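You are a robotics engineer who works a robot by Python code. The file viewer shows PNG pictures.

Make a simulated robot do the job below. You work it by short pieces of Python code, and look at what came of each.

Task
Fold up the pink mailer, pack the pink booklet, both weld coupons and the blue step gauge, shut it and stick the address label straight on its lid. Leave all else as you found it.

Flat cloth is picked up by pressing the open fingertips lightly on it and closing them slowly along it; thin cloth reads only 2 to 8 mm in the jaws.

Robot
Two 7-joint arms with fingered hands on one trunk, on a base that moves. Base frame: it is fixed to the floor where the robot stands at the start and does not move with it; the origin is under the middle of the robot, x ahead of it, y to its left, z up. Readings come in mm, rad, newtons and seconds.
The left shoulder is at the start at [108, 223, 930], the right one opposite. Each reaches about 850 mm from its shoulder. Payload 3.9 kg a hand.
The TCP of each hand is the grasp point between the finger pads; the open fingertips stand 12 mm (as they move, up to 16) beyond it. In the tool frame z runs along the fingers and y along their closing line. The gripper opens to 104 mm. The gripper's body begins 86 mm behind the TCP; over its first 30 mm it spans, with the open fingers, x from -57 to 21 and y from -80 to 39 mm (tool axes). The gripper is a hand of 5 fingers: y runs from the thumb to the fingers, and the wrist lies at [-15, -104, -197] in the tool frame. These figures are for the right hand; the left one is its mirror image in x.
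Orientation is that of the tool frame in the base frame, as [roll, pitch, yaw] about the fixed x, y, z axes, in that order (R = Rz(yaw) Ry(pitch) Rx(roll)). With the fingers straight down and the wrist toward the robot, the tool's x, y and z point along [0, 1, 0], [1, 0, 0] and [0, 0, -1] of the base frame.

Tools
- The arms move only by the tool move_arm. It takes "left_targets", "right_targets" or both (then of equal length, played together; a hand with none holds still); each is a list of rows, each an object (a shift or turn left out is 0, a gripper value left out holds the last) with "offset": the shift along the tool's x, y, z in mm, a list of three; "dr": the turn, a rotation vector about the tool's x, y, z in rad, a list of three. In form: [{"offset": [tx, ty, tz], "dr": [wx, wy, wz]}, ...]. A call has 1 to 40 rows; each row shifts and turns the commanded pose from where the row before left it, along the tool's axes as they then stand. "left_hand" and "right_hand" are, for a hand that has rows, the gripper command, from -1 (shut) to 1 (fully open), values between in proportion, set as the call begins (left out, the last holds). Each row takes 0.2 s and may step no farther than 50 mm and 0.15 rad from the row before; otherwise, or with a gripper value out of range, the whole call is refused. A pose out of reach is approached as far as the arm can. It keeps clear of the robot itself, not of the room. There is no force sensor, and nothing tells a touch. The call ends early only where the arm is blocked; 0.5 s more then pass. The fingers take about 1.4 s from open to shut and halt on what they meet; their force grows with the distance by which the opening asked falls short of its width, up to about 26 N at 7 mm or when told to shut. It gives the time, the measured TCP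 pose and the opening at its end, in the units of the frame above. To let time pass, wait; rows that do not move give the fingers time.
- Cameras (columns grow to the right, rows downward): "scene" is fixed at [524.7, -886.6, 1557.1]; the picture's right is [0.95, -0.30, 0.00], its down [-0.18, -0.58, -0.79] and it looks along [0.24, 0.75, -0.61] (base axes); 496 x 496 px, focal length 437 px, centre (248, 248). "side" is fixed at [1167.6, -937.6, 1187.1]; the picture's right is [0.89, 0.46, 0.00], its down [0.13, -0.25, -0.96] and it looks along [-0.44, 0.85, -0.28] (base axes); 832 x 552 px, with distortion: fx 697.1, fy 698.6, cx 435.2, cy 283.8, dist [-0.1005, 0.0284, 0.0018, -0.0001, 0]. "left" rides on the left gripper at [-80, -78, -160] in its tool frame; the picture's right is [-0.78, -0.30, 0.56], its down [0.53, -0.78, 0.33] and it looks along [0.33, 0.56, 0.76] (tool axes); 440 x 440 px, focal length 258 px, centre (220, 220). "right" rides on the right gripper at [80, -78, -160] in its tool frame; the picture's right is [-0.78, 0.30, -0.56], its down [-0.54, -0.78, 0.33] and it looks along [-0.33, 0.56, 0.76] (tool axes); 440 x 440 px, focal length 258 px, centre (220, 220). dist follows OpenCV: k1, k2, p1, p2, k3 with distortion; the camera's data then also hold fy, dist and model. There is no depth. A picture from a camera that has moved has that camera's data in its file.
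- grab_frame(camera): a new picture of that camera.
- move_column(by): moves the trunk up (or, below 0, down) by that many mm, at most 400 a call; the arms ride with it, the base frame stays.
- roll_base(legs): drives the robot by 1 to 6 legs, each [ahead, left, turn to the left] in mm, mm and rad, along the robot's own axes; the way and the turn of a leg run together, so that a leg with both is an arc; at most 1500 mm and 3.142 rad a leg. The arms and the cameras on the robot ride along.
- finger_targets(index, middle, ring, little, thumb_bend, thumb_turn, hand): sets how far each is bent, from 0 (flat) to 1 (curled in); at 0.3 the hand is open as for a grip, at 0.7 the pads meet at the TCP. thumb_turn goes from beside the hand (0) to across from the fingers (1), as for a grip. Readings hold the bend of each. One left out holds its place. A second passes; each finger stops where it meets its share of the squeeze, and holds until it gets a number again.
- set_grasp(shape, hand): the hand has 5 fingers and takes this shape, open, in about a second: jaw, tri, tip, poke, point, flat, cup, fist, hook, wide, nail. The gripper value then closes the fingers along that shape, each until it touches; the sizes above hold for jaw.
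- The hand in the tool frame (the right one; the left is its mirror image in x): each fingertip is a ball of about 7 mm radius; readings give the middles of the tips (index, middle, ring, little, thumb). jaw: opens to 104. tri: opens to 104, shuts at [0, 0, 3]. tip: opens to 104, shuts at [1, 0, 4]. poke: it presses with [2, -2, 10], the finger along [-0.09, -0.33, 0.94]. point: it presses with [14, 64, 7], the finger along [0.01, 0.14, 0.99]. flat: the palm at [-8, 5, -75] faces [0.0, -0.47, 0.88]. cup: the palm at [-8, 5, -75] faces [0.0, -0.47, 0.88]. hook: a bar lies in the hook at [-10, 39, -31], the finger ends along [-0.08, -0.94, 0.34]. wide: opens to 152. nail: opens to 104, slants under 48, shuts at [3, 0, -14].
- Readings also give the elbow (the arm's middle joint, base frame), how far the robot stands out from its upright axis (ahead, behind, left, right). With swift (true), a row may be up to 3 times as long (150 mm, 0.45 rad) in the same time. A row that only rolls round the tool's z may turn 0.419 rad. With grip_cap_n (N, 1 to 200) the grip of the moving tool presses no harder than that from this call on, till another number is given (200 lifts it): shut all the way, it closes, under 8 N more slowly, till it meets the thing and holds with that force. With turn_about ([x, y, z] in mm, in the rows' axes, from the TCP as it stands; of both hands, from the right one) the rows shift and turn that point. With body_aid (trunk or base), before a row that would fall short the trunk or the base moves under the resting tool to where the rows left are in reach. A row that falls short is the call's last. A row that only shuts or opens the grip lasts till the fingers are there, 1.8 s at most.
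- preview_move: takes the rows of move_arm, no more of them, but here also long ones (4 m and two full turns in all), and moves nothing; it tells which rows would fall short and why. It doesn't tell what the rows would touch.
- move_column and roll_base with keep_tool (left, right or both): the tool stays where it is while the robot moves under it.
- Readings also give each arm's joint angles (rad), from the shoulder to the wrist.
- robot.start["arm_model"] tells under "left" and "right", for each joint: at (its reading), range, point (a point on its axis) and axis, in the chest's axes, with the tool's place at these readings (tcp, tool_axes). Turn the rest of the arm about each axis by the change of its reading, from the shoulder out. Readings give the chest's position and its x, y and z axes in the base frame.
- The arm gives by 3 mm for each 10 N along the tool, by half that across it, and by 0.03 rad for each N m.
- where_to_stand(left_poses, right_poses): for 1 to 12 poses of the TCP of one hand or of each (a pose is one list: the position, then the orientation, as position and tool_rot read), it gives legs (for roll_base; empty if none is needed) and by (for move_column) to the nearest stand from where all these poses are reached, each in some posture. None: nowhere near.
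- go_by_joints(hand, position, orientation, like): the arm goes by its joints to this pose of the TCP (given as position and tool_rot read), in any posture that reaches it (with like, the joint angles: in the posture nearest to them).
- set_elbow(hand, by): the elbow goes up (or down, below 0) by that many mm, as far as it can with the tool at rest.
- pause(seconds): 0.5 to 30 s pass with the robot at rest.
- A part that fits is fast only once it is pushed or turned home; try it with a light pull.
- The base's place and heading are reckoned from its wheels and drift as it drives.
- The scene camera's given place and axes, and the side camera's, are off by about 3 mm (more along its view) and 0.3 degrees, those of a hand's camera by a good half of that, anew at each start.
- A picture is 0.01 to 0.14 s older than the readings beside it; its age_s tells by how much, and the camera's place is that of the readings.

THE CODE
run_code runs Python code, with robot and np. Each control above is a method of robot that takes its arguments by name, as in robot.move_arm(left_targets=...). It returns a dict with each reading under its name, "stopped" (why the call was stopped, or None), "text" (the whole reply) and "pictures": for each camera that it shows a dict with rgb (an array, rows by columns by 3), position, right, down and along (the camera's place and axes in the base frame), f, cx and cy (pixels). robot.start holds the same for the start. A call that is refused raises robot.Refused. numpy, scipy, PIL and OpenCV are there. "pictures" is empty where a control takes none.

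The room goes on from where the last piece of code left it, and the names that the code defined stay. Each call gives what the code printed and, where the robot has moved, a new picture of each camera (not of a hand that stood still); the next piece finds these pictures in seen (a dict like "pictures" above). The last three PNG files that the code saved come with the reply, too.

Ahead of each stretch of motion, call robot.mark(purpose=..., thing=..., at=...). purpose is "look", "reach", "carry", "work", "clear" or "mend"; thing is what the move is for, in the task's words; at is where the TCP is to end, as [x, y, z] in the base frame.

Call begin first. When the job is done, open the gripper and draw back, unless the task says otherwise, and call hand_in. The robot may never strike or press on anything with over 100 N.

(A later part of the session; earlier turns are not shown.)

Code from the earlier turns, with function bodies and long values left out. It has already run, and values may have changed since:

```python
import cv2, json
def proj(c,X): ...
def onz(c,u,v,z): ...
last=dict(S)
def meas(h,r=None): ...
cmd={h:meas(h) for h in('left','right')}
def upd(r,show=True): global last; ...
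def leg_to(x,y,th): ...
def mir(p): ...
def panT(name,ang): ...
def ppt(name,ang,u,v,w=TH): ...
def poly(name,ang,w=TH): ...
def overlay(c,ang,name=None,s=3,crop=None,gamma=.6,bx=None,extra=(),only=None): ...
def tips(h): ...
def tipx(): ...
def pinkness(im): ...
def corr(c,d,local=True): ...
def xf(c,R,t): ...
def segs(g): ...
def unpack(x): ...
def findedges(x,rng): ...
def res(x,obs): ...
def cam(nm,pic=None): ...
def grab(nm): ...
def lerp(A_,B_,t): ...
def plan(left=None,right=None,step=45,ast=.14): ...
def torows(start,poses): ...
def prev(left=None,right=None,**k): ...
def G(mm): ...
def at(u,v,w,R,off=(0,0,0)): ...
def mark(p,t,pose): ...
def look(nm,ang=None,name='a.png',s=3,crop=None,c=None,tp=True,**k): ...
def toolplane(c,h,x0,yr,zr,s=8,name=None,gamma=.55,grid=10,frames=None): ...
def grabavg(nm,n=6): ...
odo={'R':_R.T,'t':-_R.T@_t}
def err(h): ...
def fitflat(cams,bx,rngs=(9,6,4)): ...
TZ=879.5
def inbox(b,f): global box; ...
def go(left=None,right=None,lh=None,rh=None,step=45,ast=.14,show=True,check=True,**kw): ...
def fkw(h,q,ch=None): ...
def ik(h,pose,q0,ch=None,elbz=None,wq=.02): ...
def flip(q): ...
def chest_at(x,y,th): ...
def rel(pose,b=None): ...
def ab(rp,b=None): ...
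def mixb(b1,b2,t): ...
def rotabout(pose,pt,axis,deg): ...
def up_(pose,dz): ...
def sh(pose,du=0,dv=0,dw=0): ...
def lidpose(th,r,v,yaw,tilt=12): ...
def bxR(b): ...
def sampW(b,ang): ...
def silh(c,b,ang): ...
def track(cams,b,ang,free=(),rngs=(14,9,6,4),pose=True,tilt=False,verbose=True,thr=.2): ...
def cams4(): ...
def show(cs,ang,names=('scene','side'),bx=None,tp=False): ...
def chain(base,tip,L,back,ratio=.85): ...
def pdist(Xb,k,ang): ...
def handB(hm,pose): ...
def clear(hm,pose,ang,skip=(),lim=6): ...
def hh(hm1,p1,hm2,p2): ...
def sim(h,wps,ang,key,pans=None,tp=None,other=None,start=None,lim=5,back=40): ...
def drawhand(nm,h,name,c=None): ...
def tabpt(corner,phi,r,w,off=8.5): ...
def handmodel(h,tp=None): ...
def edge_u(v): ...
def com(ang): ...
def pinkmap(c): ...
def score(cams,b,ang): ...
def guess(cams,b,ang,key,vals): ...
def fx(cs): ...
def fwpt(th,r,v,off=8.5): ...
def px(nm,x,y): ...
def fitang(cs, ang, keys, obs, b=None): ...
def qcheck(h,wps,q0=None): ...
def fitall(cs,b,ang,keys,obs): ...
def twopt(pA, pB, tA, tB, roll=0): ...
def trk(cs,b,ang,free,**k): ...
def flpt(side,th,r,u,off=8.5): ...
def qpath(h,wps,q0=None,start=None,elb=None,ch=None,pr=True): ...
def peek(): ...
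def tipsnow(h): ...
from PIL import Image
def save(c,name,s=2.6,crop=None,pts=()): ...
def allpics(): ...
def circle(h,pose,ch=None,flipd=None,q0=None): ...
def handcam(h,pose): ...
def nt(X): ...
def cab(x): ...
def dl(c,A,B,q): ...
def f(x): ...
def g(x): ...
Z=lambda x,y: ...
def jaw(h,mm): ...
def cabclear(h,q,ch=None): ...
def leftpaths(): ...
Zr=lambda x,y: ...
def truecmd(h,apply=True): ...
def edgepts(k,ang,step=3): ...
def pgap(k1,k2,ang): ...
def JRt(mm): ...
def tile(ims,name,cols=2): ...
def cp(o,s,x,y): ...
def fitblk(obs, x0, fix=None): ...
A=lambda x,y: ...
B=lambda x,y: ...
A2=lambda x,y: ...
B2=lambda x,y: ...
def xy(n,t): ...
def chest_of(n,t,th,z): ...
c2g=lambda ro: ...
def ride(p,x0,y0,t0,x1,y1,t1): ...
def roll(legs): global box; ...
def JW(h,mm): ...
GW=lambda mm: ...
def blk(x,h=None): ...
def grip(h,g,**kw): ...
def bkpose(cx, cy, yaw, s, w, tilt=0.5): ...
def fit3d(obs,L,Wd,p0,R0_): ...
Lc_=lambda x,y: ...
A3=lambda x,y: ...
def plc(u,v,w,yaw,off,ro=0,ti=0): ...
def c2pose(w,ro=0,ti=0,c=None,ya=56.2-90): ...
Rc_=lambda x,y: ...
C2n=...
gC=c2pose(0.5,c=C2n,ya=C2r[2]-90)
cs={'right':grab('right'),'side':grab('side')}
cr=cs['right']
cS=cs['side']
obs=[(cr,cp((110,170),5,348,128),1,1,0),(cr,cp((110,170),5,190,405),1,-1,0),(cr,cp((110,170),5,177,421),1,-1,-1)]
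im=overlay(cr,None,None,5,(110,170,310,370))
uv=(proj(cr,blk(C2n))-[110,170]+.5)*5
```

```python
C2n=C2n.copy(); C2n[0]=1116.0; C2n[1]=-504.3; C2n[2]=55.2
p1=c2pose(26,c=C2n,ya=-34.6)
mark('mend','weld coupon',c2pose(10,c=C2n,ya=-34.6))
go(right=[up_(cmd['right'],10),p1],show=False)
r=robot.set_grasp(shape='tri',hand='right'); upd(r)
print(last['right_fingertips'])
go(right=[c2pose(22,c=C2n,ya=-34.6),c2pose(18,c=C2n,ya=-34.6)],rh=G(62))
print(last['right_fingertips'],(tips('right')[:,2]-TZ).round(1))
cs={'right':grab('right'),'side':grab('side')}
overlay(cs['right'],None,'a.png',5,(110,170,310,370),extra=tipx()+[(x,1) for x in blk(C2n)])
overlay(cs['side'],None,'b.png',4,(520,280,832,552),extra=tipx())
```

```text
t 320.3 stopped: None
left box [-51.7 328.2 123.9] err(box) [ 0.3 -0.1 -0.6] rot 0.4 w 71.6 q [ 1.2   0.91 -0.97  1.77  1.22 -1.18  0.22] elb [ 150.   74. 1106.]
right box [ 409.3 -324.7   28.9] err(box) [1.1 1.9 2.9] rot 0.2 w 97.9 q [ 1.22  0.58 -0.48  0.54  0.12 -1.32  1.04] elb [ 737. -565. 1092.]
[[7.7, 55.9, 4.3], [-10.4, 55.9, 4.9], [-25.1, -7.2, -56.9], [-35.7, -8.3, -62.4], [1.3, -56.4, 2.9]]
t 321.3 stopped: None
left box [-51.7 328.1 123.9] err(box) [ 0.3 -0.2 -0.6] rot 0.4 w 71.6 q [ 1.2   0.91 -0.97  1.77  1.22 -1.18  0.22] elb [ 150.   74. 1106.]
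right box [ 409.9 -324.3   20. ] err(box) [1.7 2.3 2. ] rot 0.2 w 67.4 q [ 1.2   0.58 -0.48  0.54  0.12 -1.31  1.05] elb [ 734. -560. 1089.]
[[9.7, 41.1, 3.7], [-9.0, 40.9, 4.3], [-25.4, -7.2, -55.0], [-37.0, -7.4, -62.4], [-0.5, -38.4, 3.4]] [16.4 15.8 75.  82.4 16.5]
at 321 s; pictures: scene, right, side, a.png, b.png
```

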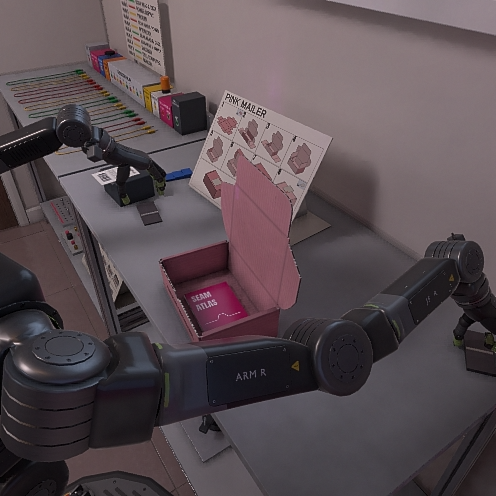

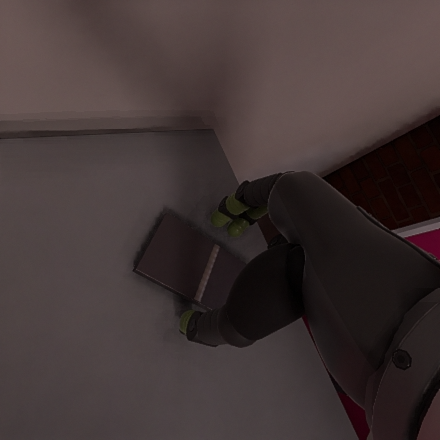

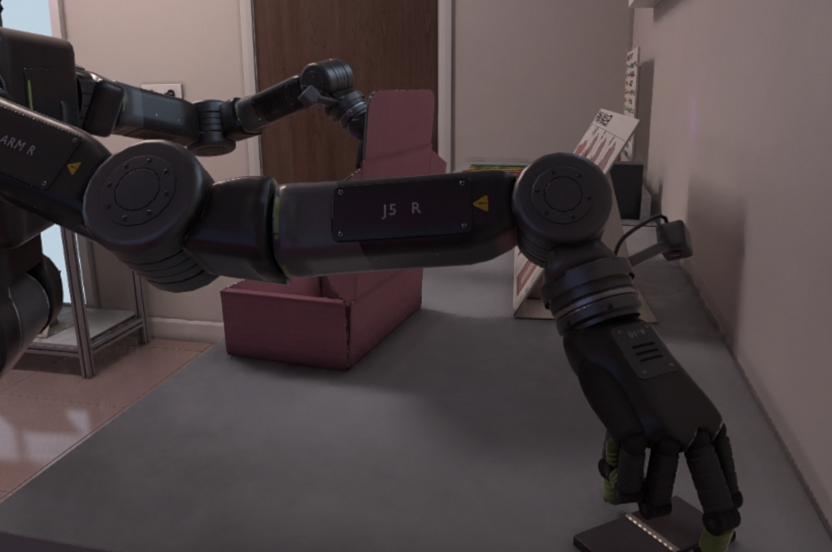

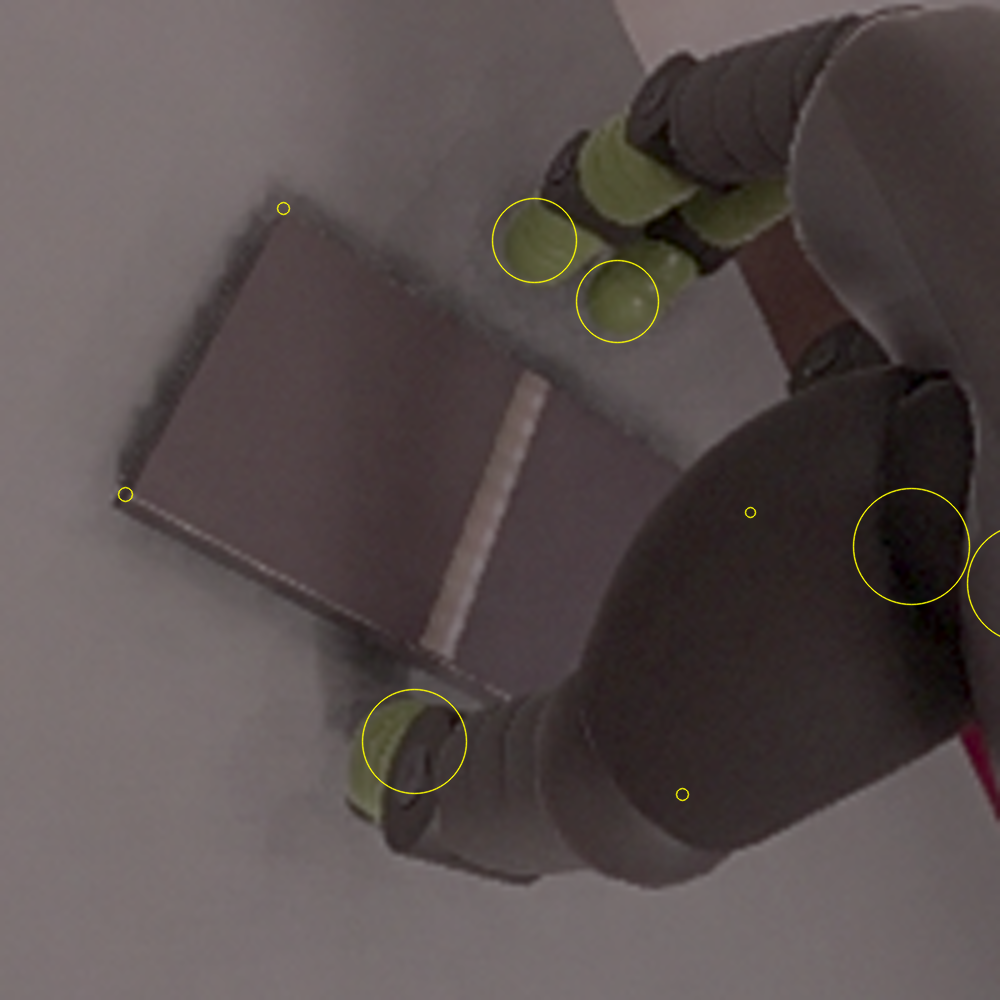

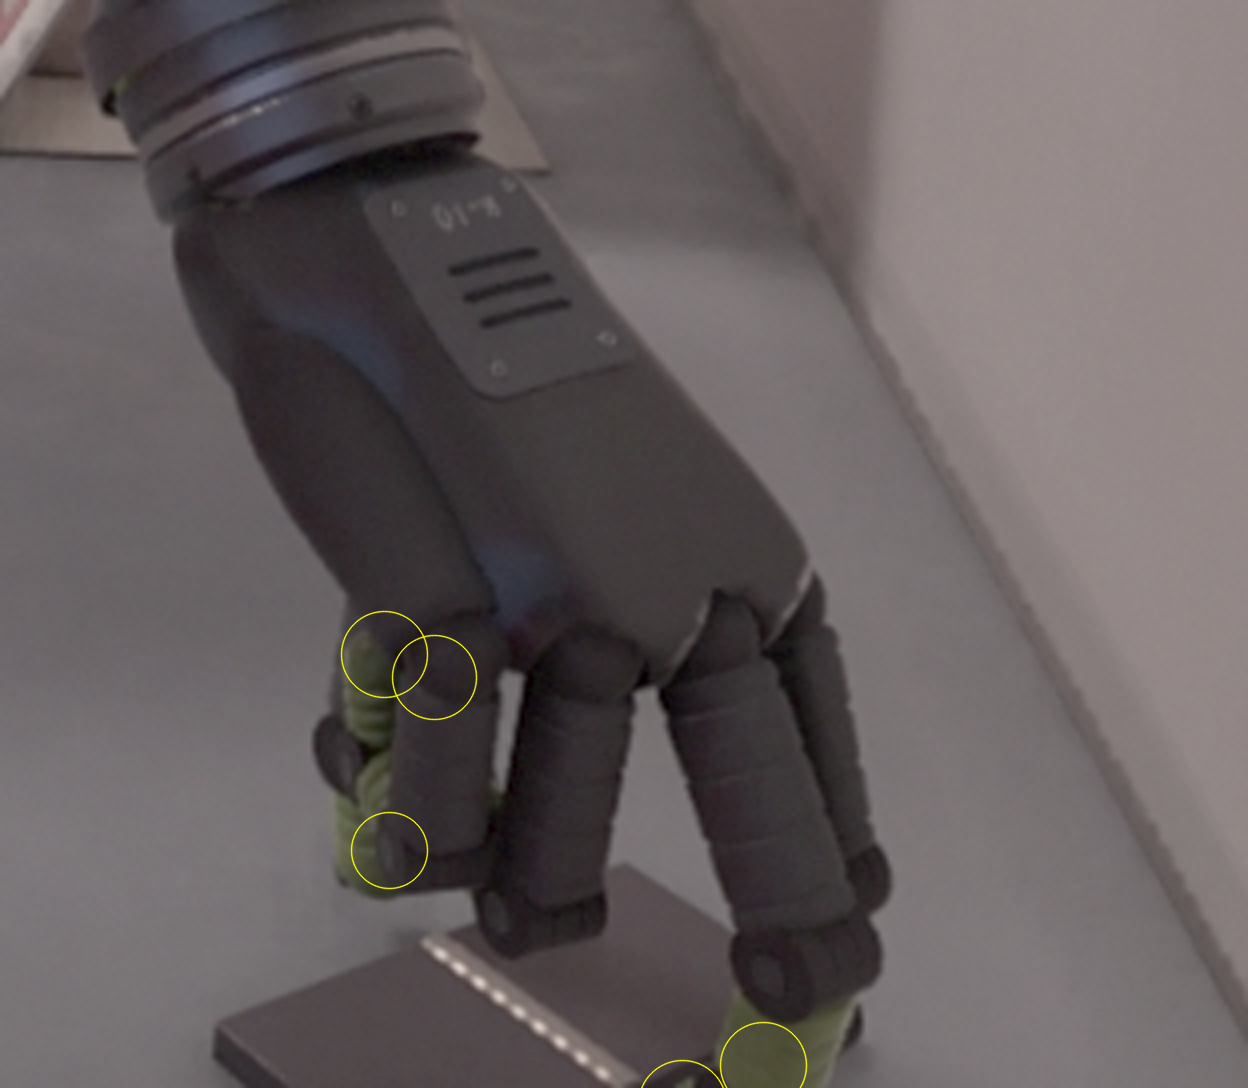

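```python
cr=cs['right']
b1=onz(cr,*cp((110,170),5,538,378),TZ+8); b2=onz(cr,*cp((110,170),5,437,652),TZ+8)
p,R=meas('right'); print(((np.array([b1,b2])-p)@R).round(1), ((np.array([b1,b2])-cmd['right'][0])@R).round(1))
mid=(b1+b2)/2; print(mid)
```

```text
[[ -3.7  24.2  12. ]
 [ -3.4 -23.9  12. ]] [[ -0.9  23.9  10. ]
 [ -0.6 -24.2  10. ]]
[1115.46898679 -504.80164403  887.5       ]
at 321 s; pictures: none, as the robot has not moved
```

```python
C2n[:2]=[1115.0,-505.4]
gC=c2pose(9.0,c=C2n,ya=-34.6)
go(right=[c2pose(13,c=C2n,ya=-34.6),gC],rh=G(58))
print(last['right_fingertips'],(tips('right')[:,2]-TZ).round(1))
r=grip('right',-1,grip_cap_n=12)
print(last['right_fingertips'],(tips('right')[:,2]-TZ).round(1))
cs={'right':grab('right'),'side':grab('side')}
overlay(cs['right'],None,'a.png',5,(110,170,310,370),extra=tipx()+[(x,1) for x in blk(C2n)])
overlay(cs['side'],None,'b.png',4,(520,280,832,552),extra=tipx())
```

```text
t 322.2 stopped: None
left box [-52.2 328.4 123.9] err(box) [-0.1  0.  -0.6] rot 0.3 w 71.6 q [ 1.2   0.91 -0.98  1.77  1.22 -1.18  0.22] elb [ 150.   74. 1106.]
right box [ 407.1 -326.7   13.4] err(box) [0.  0.8 4.4] rot 0.2 w 58.3 q [ 1.18  0.58 -0.48  0.54  0.12 -1.3   1.06] elb [ 734. -564. 1083.]
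[[8.8, 38.0, 4.4], [-9.0, 35.4, 4.9], [-25.4, -7.2, -55.0], [-36.0, -8.5, -60.4], [0.7, -36.4, 3.2]] [ 9.1  8.6 68.3 73.7 10.1]
t 323.0 stopped: None
left box [-52.1 328.4 123.8] err(box) [-0.   0.  -0.7] rot 0.3 w 71.6 q [ 1.2   0.91 -0.98  1.77  1.22 -1.18  0.22] elb [ 149.   74. 1106.]
right box [ 407.  -326.7   13.6] err(box) [-0.1  0.8  4.6] rot 0.2 w 49.2 q [ 1.18  0.58 -0.48  0.54  0.12 -1.3   1.06] elb [ 737. -562. 1084.]
[[436.6, -342.1, 9.3], [424.1, -353.9, 9.4], [384.2, -340.2, 68.5], [375.9, -347.0, 73.9], [383.2, -304.4, 11.4]] [0.51, 0.51, 0.95, 0.96, 0.52, 1.0]
[[9.1, 32.1, 4.3], [-8.0, 31.1, 4.2], [-25.4, -7.2, -55.0], [-36.0, -8.5, -60.4], [-0.2, -32.6, 2.2]] [ 9.3  9.4 68.5 73.9 11.4]
at 323 s; pictures: scene, right, side, a.png, b.png
```

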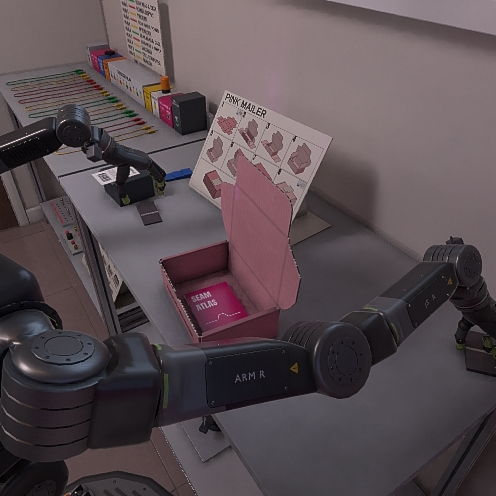

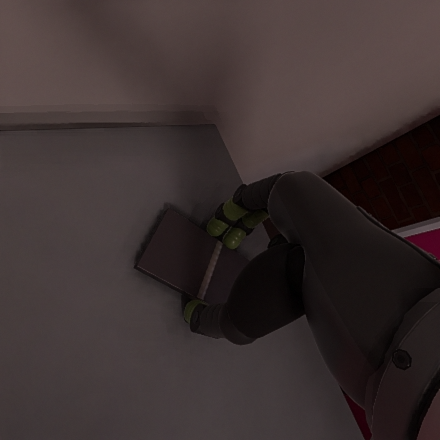

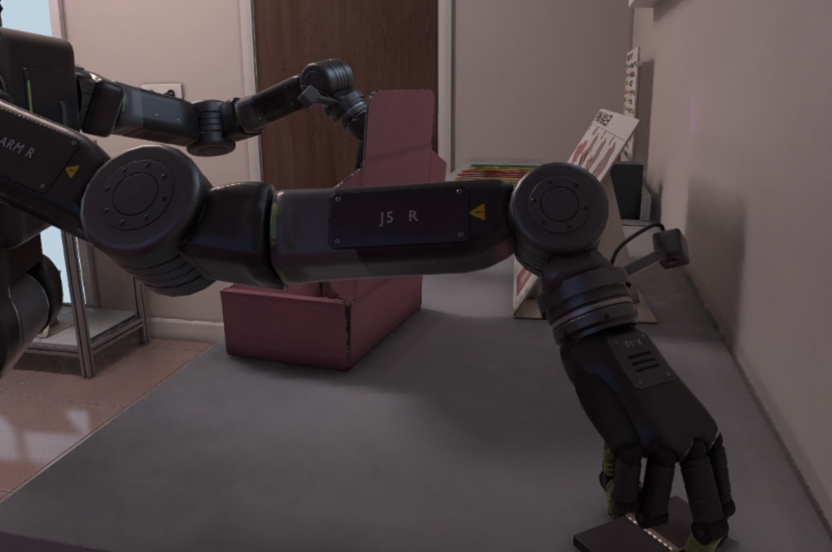

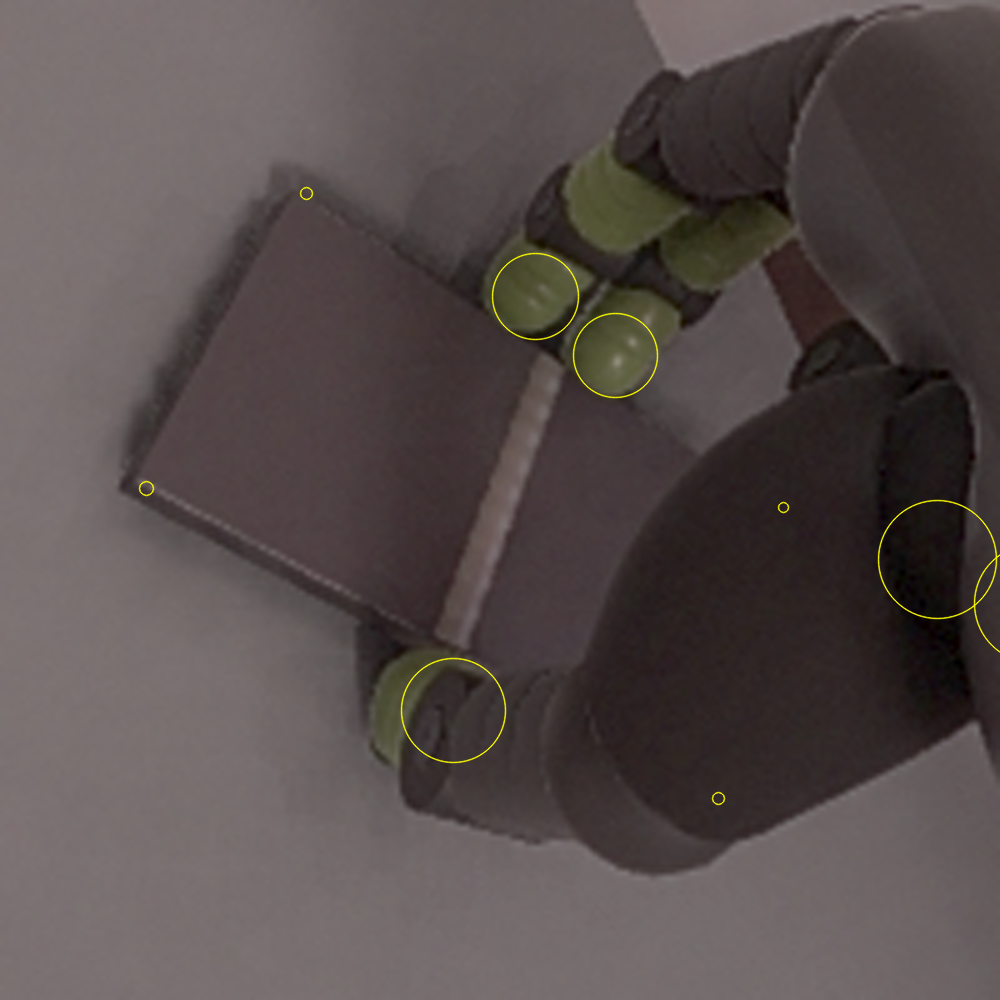

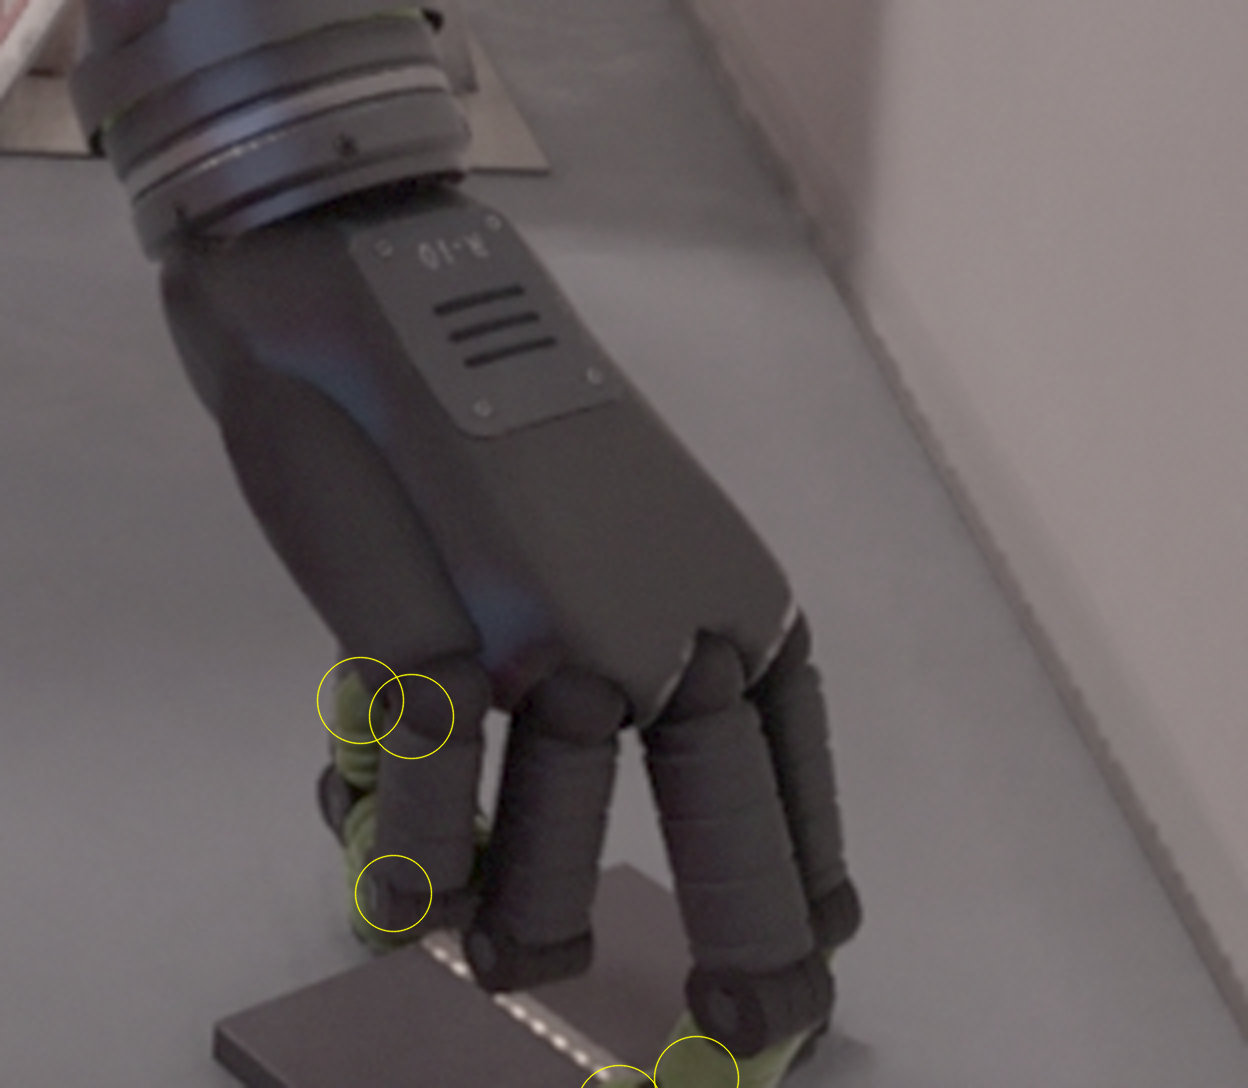

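```python
mark('carry','weld coupon',plc(0,-20,24,0,(0,0,0)))
go(right=[up_(gC,6),up_(gC,12),up_(gC,19)])
print(last['right_fingertips'],(tips('right')[:,2]-TZ).round(1))
cs={'right':grab('right'),'side':grab('side')}
overlay(cs['right'],None,'a.png',5,(110,170,310,370),extra=tipx()+[(x,1) for x in blk(C2n)])
overlay(cs['side'],None,'b.png',4,(520,280,832,552),extra=tipx())
```

```text
t 324.1 stopped: None
left box [-51.7 328.3 123.9] err(box) [ 0.4 -0.  -0.6] rot 0.2 w 71.6 q [ 1.2   0.91 -0.97  1.77  1.22 -1.18  0.22] elb [ 152.   74. 1105.]
right box [ 407.1 -327.2   27.9] err(box) [ 0.   0.3 -0.1] rot 0.1 w 24.2 q [ 1.2   0.59 -0.48  0.58  0.12 -1.34  1.04] elb [ 739. -564. 1088.]
[[8.3, 19.1, 4.1], [-9.0, 20.1, 3.7], [-25.1, -7.5, -56.9], [-36.5, -8.0, -63.5], [0.4, -17.4, 2.8]] [23.8 24.2 84.8 91.4 25.1]
at 325 s; pictures: scene, right, side, a.png, b.png
```

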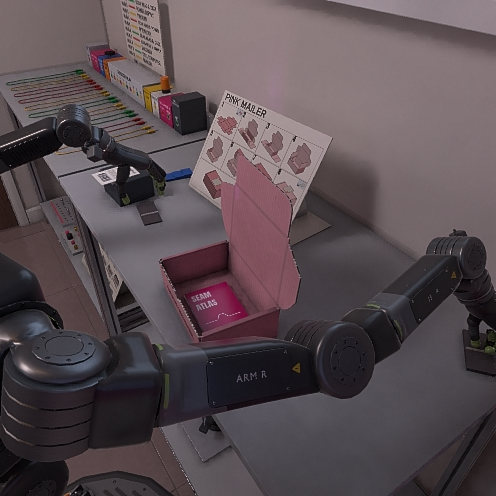

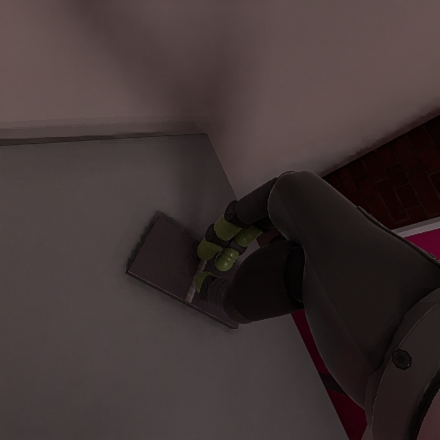

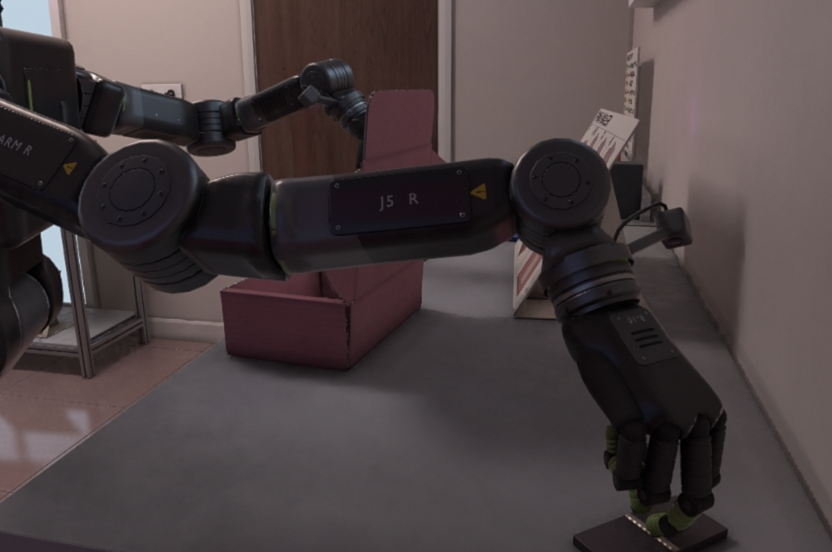

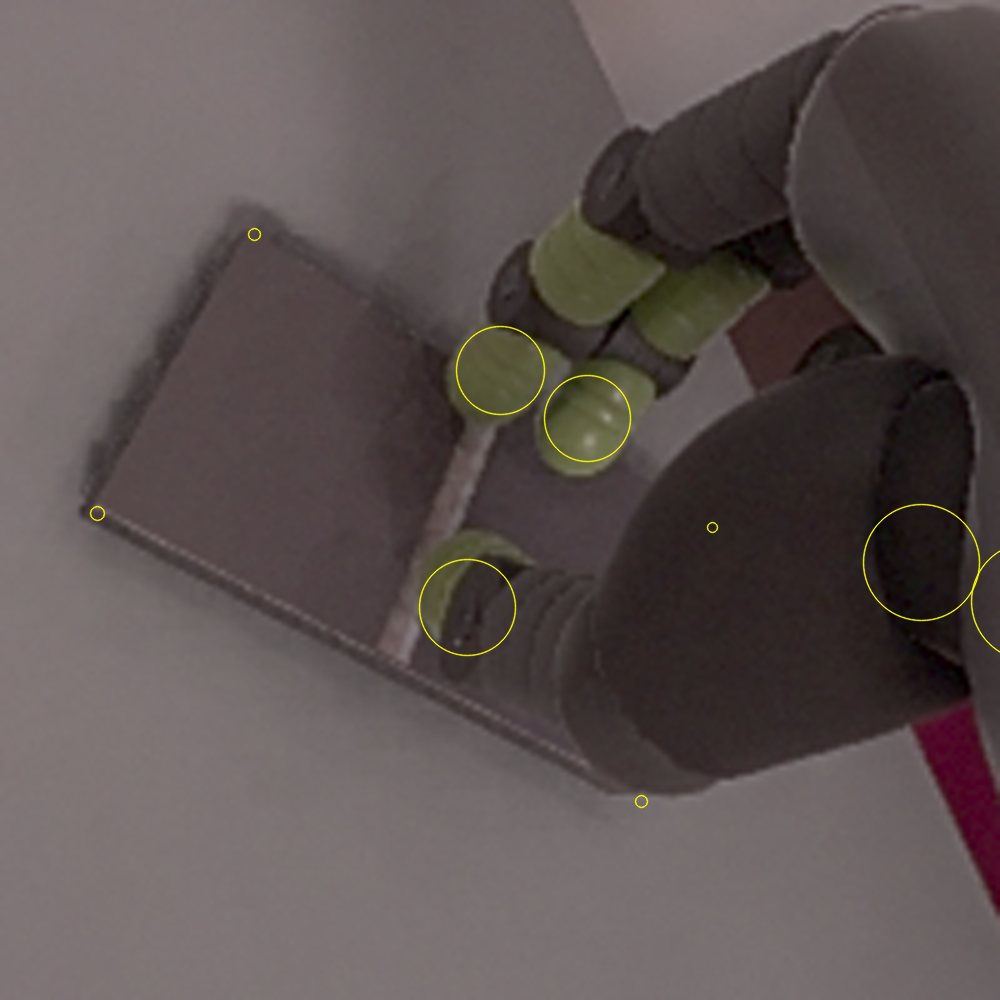

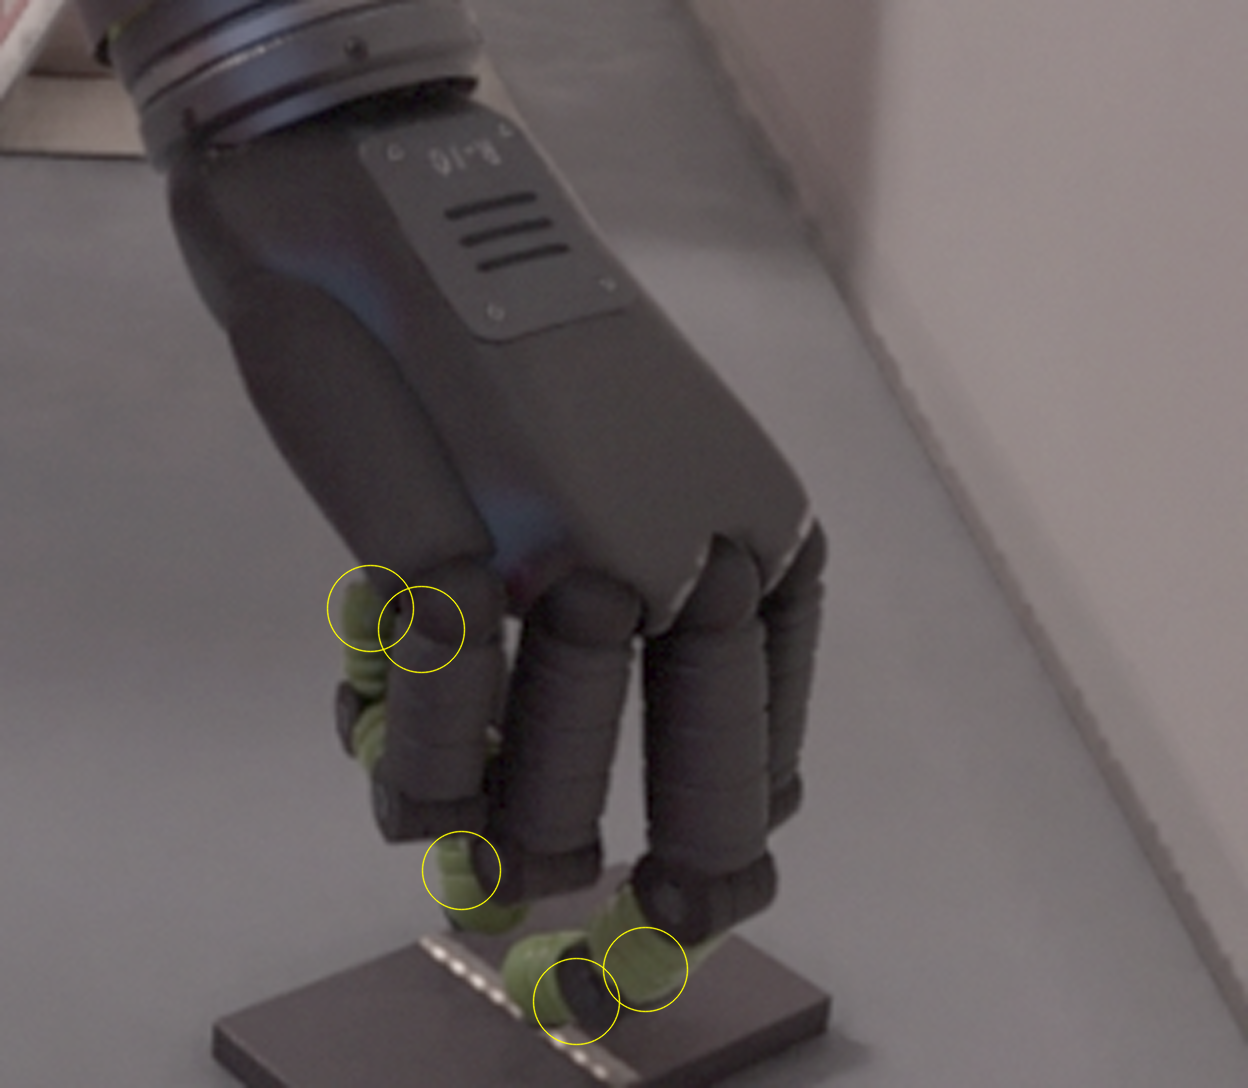

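```python
T58=np.array([[8.8,36.5,4.3],[-9,36.5,4.6],[0.3,-36.4,2.9]])
for ti in (-3,0,3):
    P=c2pose(9,ti=ti,c=C2n,ya=-34.6); print(ti,((T58@P[1].T+P[0])[:,2]-TZ).round(1))
cr=cs['right']
b1=onz(cr,*cp((110,170),5,478,430),TZ+8); b2=onz(cr,*cp((110,170),5,393,660),TZ+8)
k1=onz(cr,*cp((110,170),5,247,228),TZ+7.1); k2=onz(cr,*cp((110,170),5,93,503),TZ+7.1)
p,R=cmd['right']; print(((np.array([b1,b2,k1,k2])-p)@R).round(1))
```

```text
-3 [2.8 2.5 8. ]
0 [4.7 4.4 6.1]
3 [6.6 6.3 4.2]
[[  1.4  16.1  20. ]
 [  0.8 -24.1  20. ]
 [ 51.   25.5  20.9]
 [ 51.  -24.   20.9]]
at 325 s; pictures: none, as the robot has not moved
```

```python
C2n[:2]=(cmd['right'][0]+cmd['right'][1]@[1,.7,0])[:2]
gC=c2pose(9.0,ti=2.4,c=C2n,ya=-34.6)
mark('mend','weld coupon',gC)
go(right=[c2pose(27,ti=1,c=C2n,ya=-34.6),c2pose(26,ti=2.4,c=C2n,ya=-34.6),c2pose(25,ti=2.4,c=C2n,ya=-34.6),c2pose(23,ti=2.4,c=C2n,ya=-34.6),c2pose(19,ti=2.4,c=C2n,ya=-34.6),c2pose(13,ti=2.4,c=C2n,ya=-34.6),gC],rh=G(58))
print(last['right_fingertips'],(tips('right')[:,2]-TZ).round(1))
r=grip('right',-1,grip_cap_n=9)
print(last['right_fingertips'],(tips('right')[:,2]-TZ).round(1))
cs={'right':grab('right'),'side':grab('side')}
overlay(cs['right'],None,'a.png',5,(110,170,310,370),extra=tipx()+[(x,1) for x in blk(C2n)])
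overlay(cs['side'],None,'b.png',4,(520,280,832,552),extra=tipx())
```

```text
t 326.7 stopped: None
left box [-52.3 328.5 123.9] err(box) [-0.2  0.2 -0.6] rot 0.4 w 71.6 q [ 1.2   0.91 -0.98  1.77  1.22 -1.18  0.22] elb [ 151.   75. 1105.]
right box [ 408.4 -325.2   13. ] err(box) [0.2 2.1 4. ] rot 0.2 w 56.7 q [ 1.16  0.58 -0.48  0.59  0.09 -1.3   1.09] elb [ 734. -570. 1080.]
[[8.9, 35.7, 4.2], [-9.1, 36.0, 3.8], [-24.6, -7.2, -56.5], [-35.6, -8.4, -62.2], [-0.2, -36.7, 2.4]] [10.3 10.7 69.1 74.7  9.1]
t 328.2 stopped: None
left box [-52.2 328.6 123.9] err(box) [-0.2  0.3 -0.6] rot 0.4 w 71.6 q [ 1.2   0.91 -0.98  1.77  1.22 -1.18  0.22] elb [ 151.   75. 1105.]
right box [ 408.9 -325.4   13.4] err(box) [0.6 1.8 4.4] rot 0.2 w 45.1 q [ 1.16  0.58 -0.48  0.59  0.09 -1.3   1.09] elb [ 734. -570. 1080.]
[[434.8, -337.4, 10.0], [422.0, -350.2, 12.2], [385.2, -337.4, 75.2], [376.4, -344.5, 79.8], [385.1, -304.5, 10.4]] [0.54, 0.55, 0.99, 1.0, 0.51, 1.0]
[[9.1, 26.9, 4.5], [-9.0, 26.4, 2.3], [-24.8, -6.4, -62.2], [-36.0, -7.7, -66.9], [-1.1, -31.8, 1.7]] [10.  12.2 75.2 79.8 10.4]
at 328 s; pictures: scene, right, side, a.png, b.png
```

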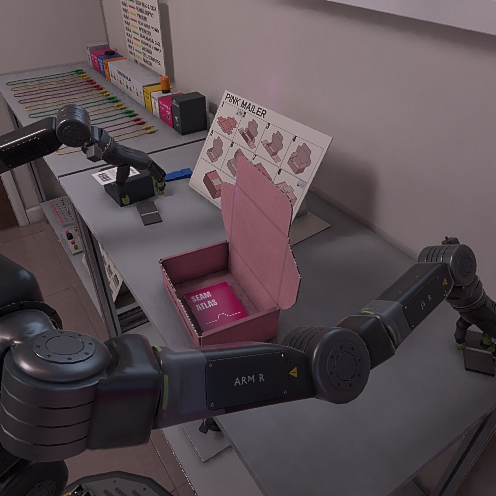

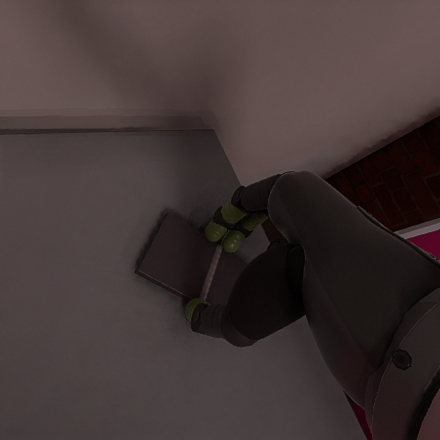

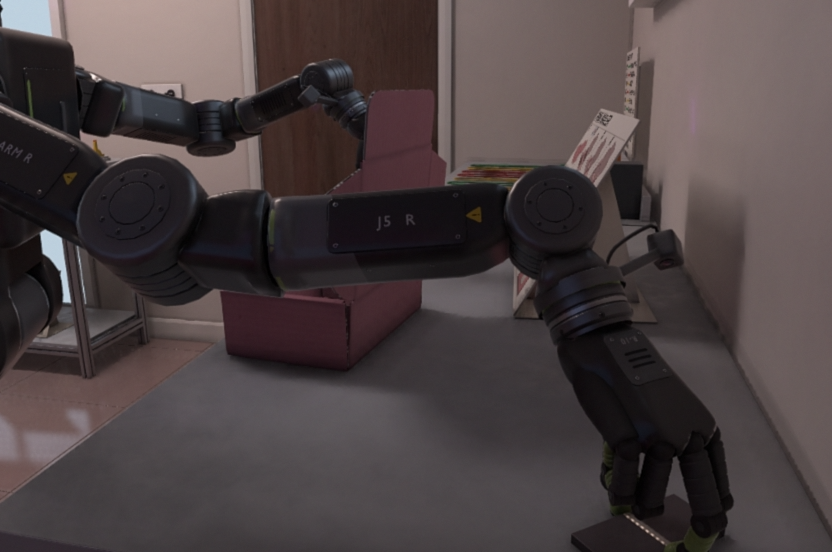

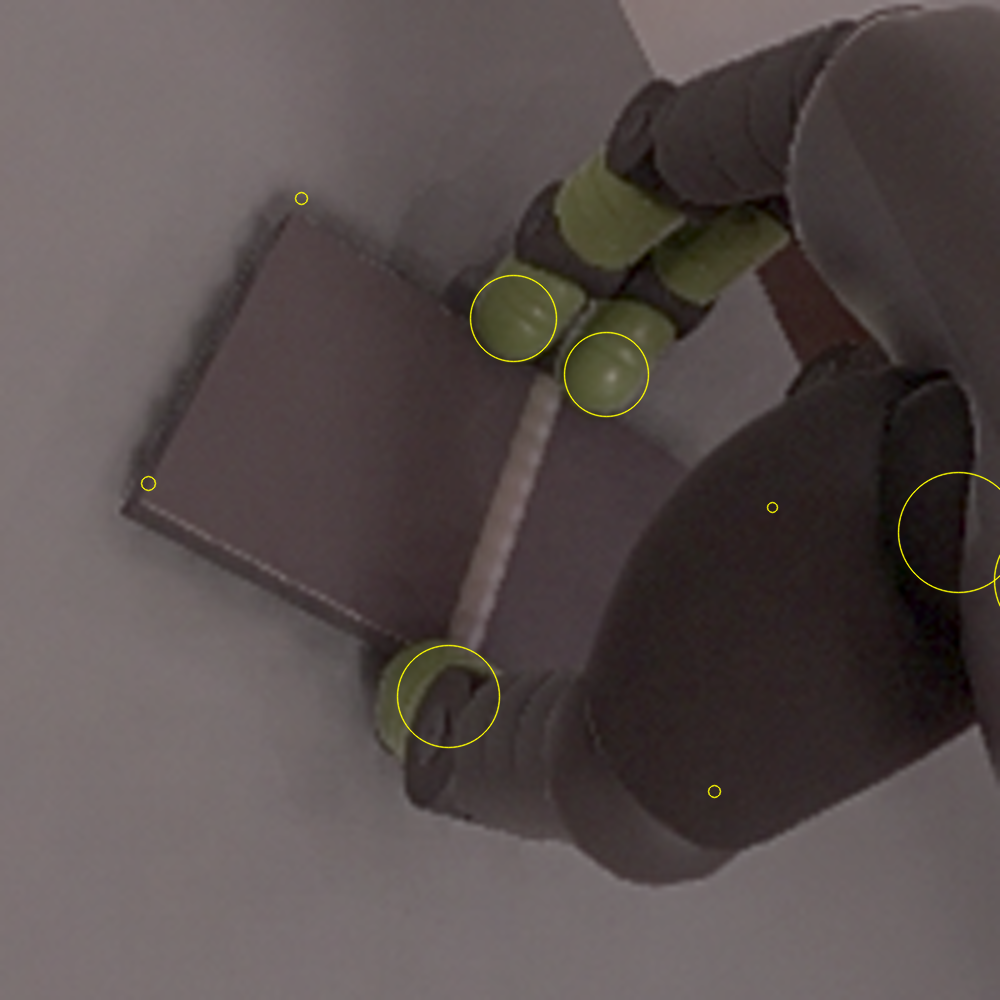

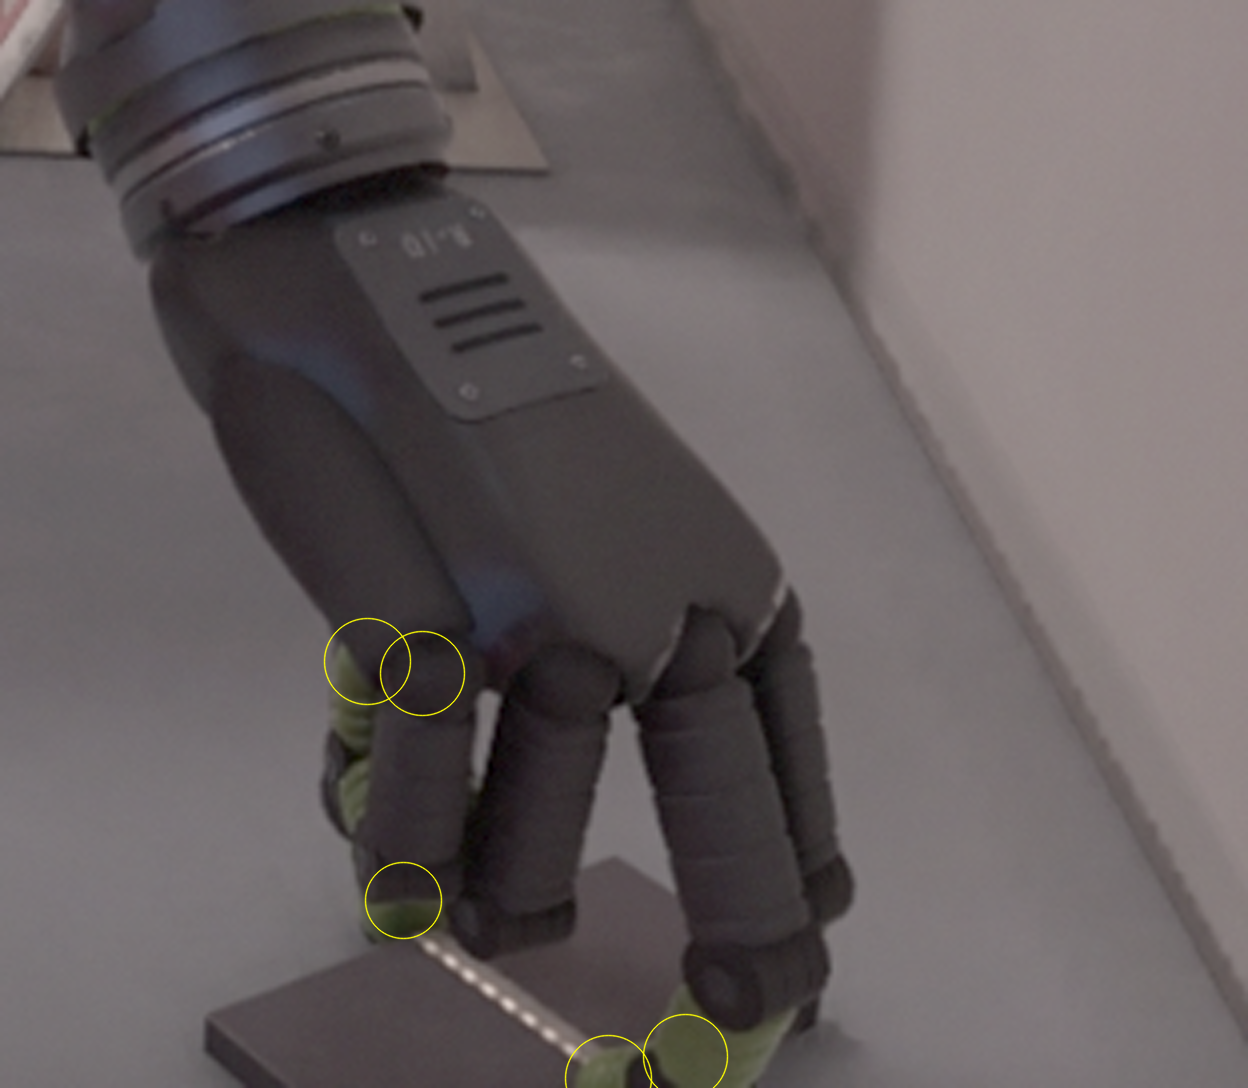

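```python
cr=cs['right']
im=overlay(cr,None,'a.png',6,(190,90,360,260),gamma=.5)
overlay(cs['side'],None,'b.png',1.6,None,gamma=.5)
c_=grab('scene'); overlay(c_,None,'c.png',3,(150,200,496,496),gamma=.5)
print(odo, nt(cmd['right'][0]))
```

```text
{'R': array([[ 9.99999999e-01, -4.43280687e-05, -0.00000000e+00],
       [ 4.43280687e-05,  9.99999999e-01,  0.00000000e+00],
       [ 0.00000000e+00, -0.00000000e+00,  1.00000000e+00]]), 't': array([ 1.43786636, -5.93858137,  0.        ])} [ 934. -793.  888.]
at 328 s; pictures: a.png, b.png, c.png
```

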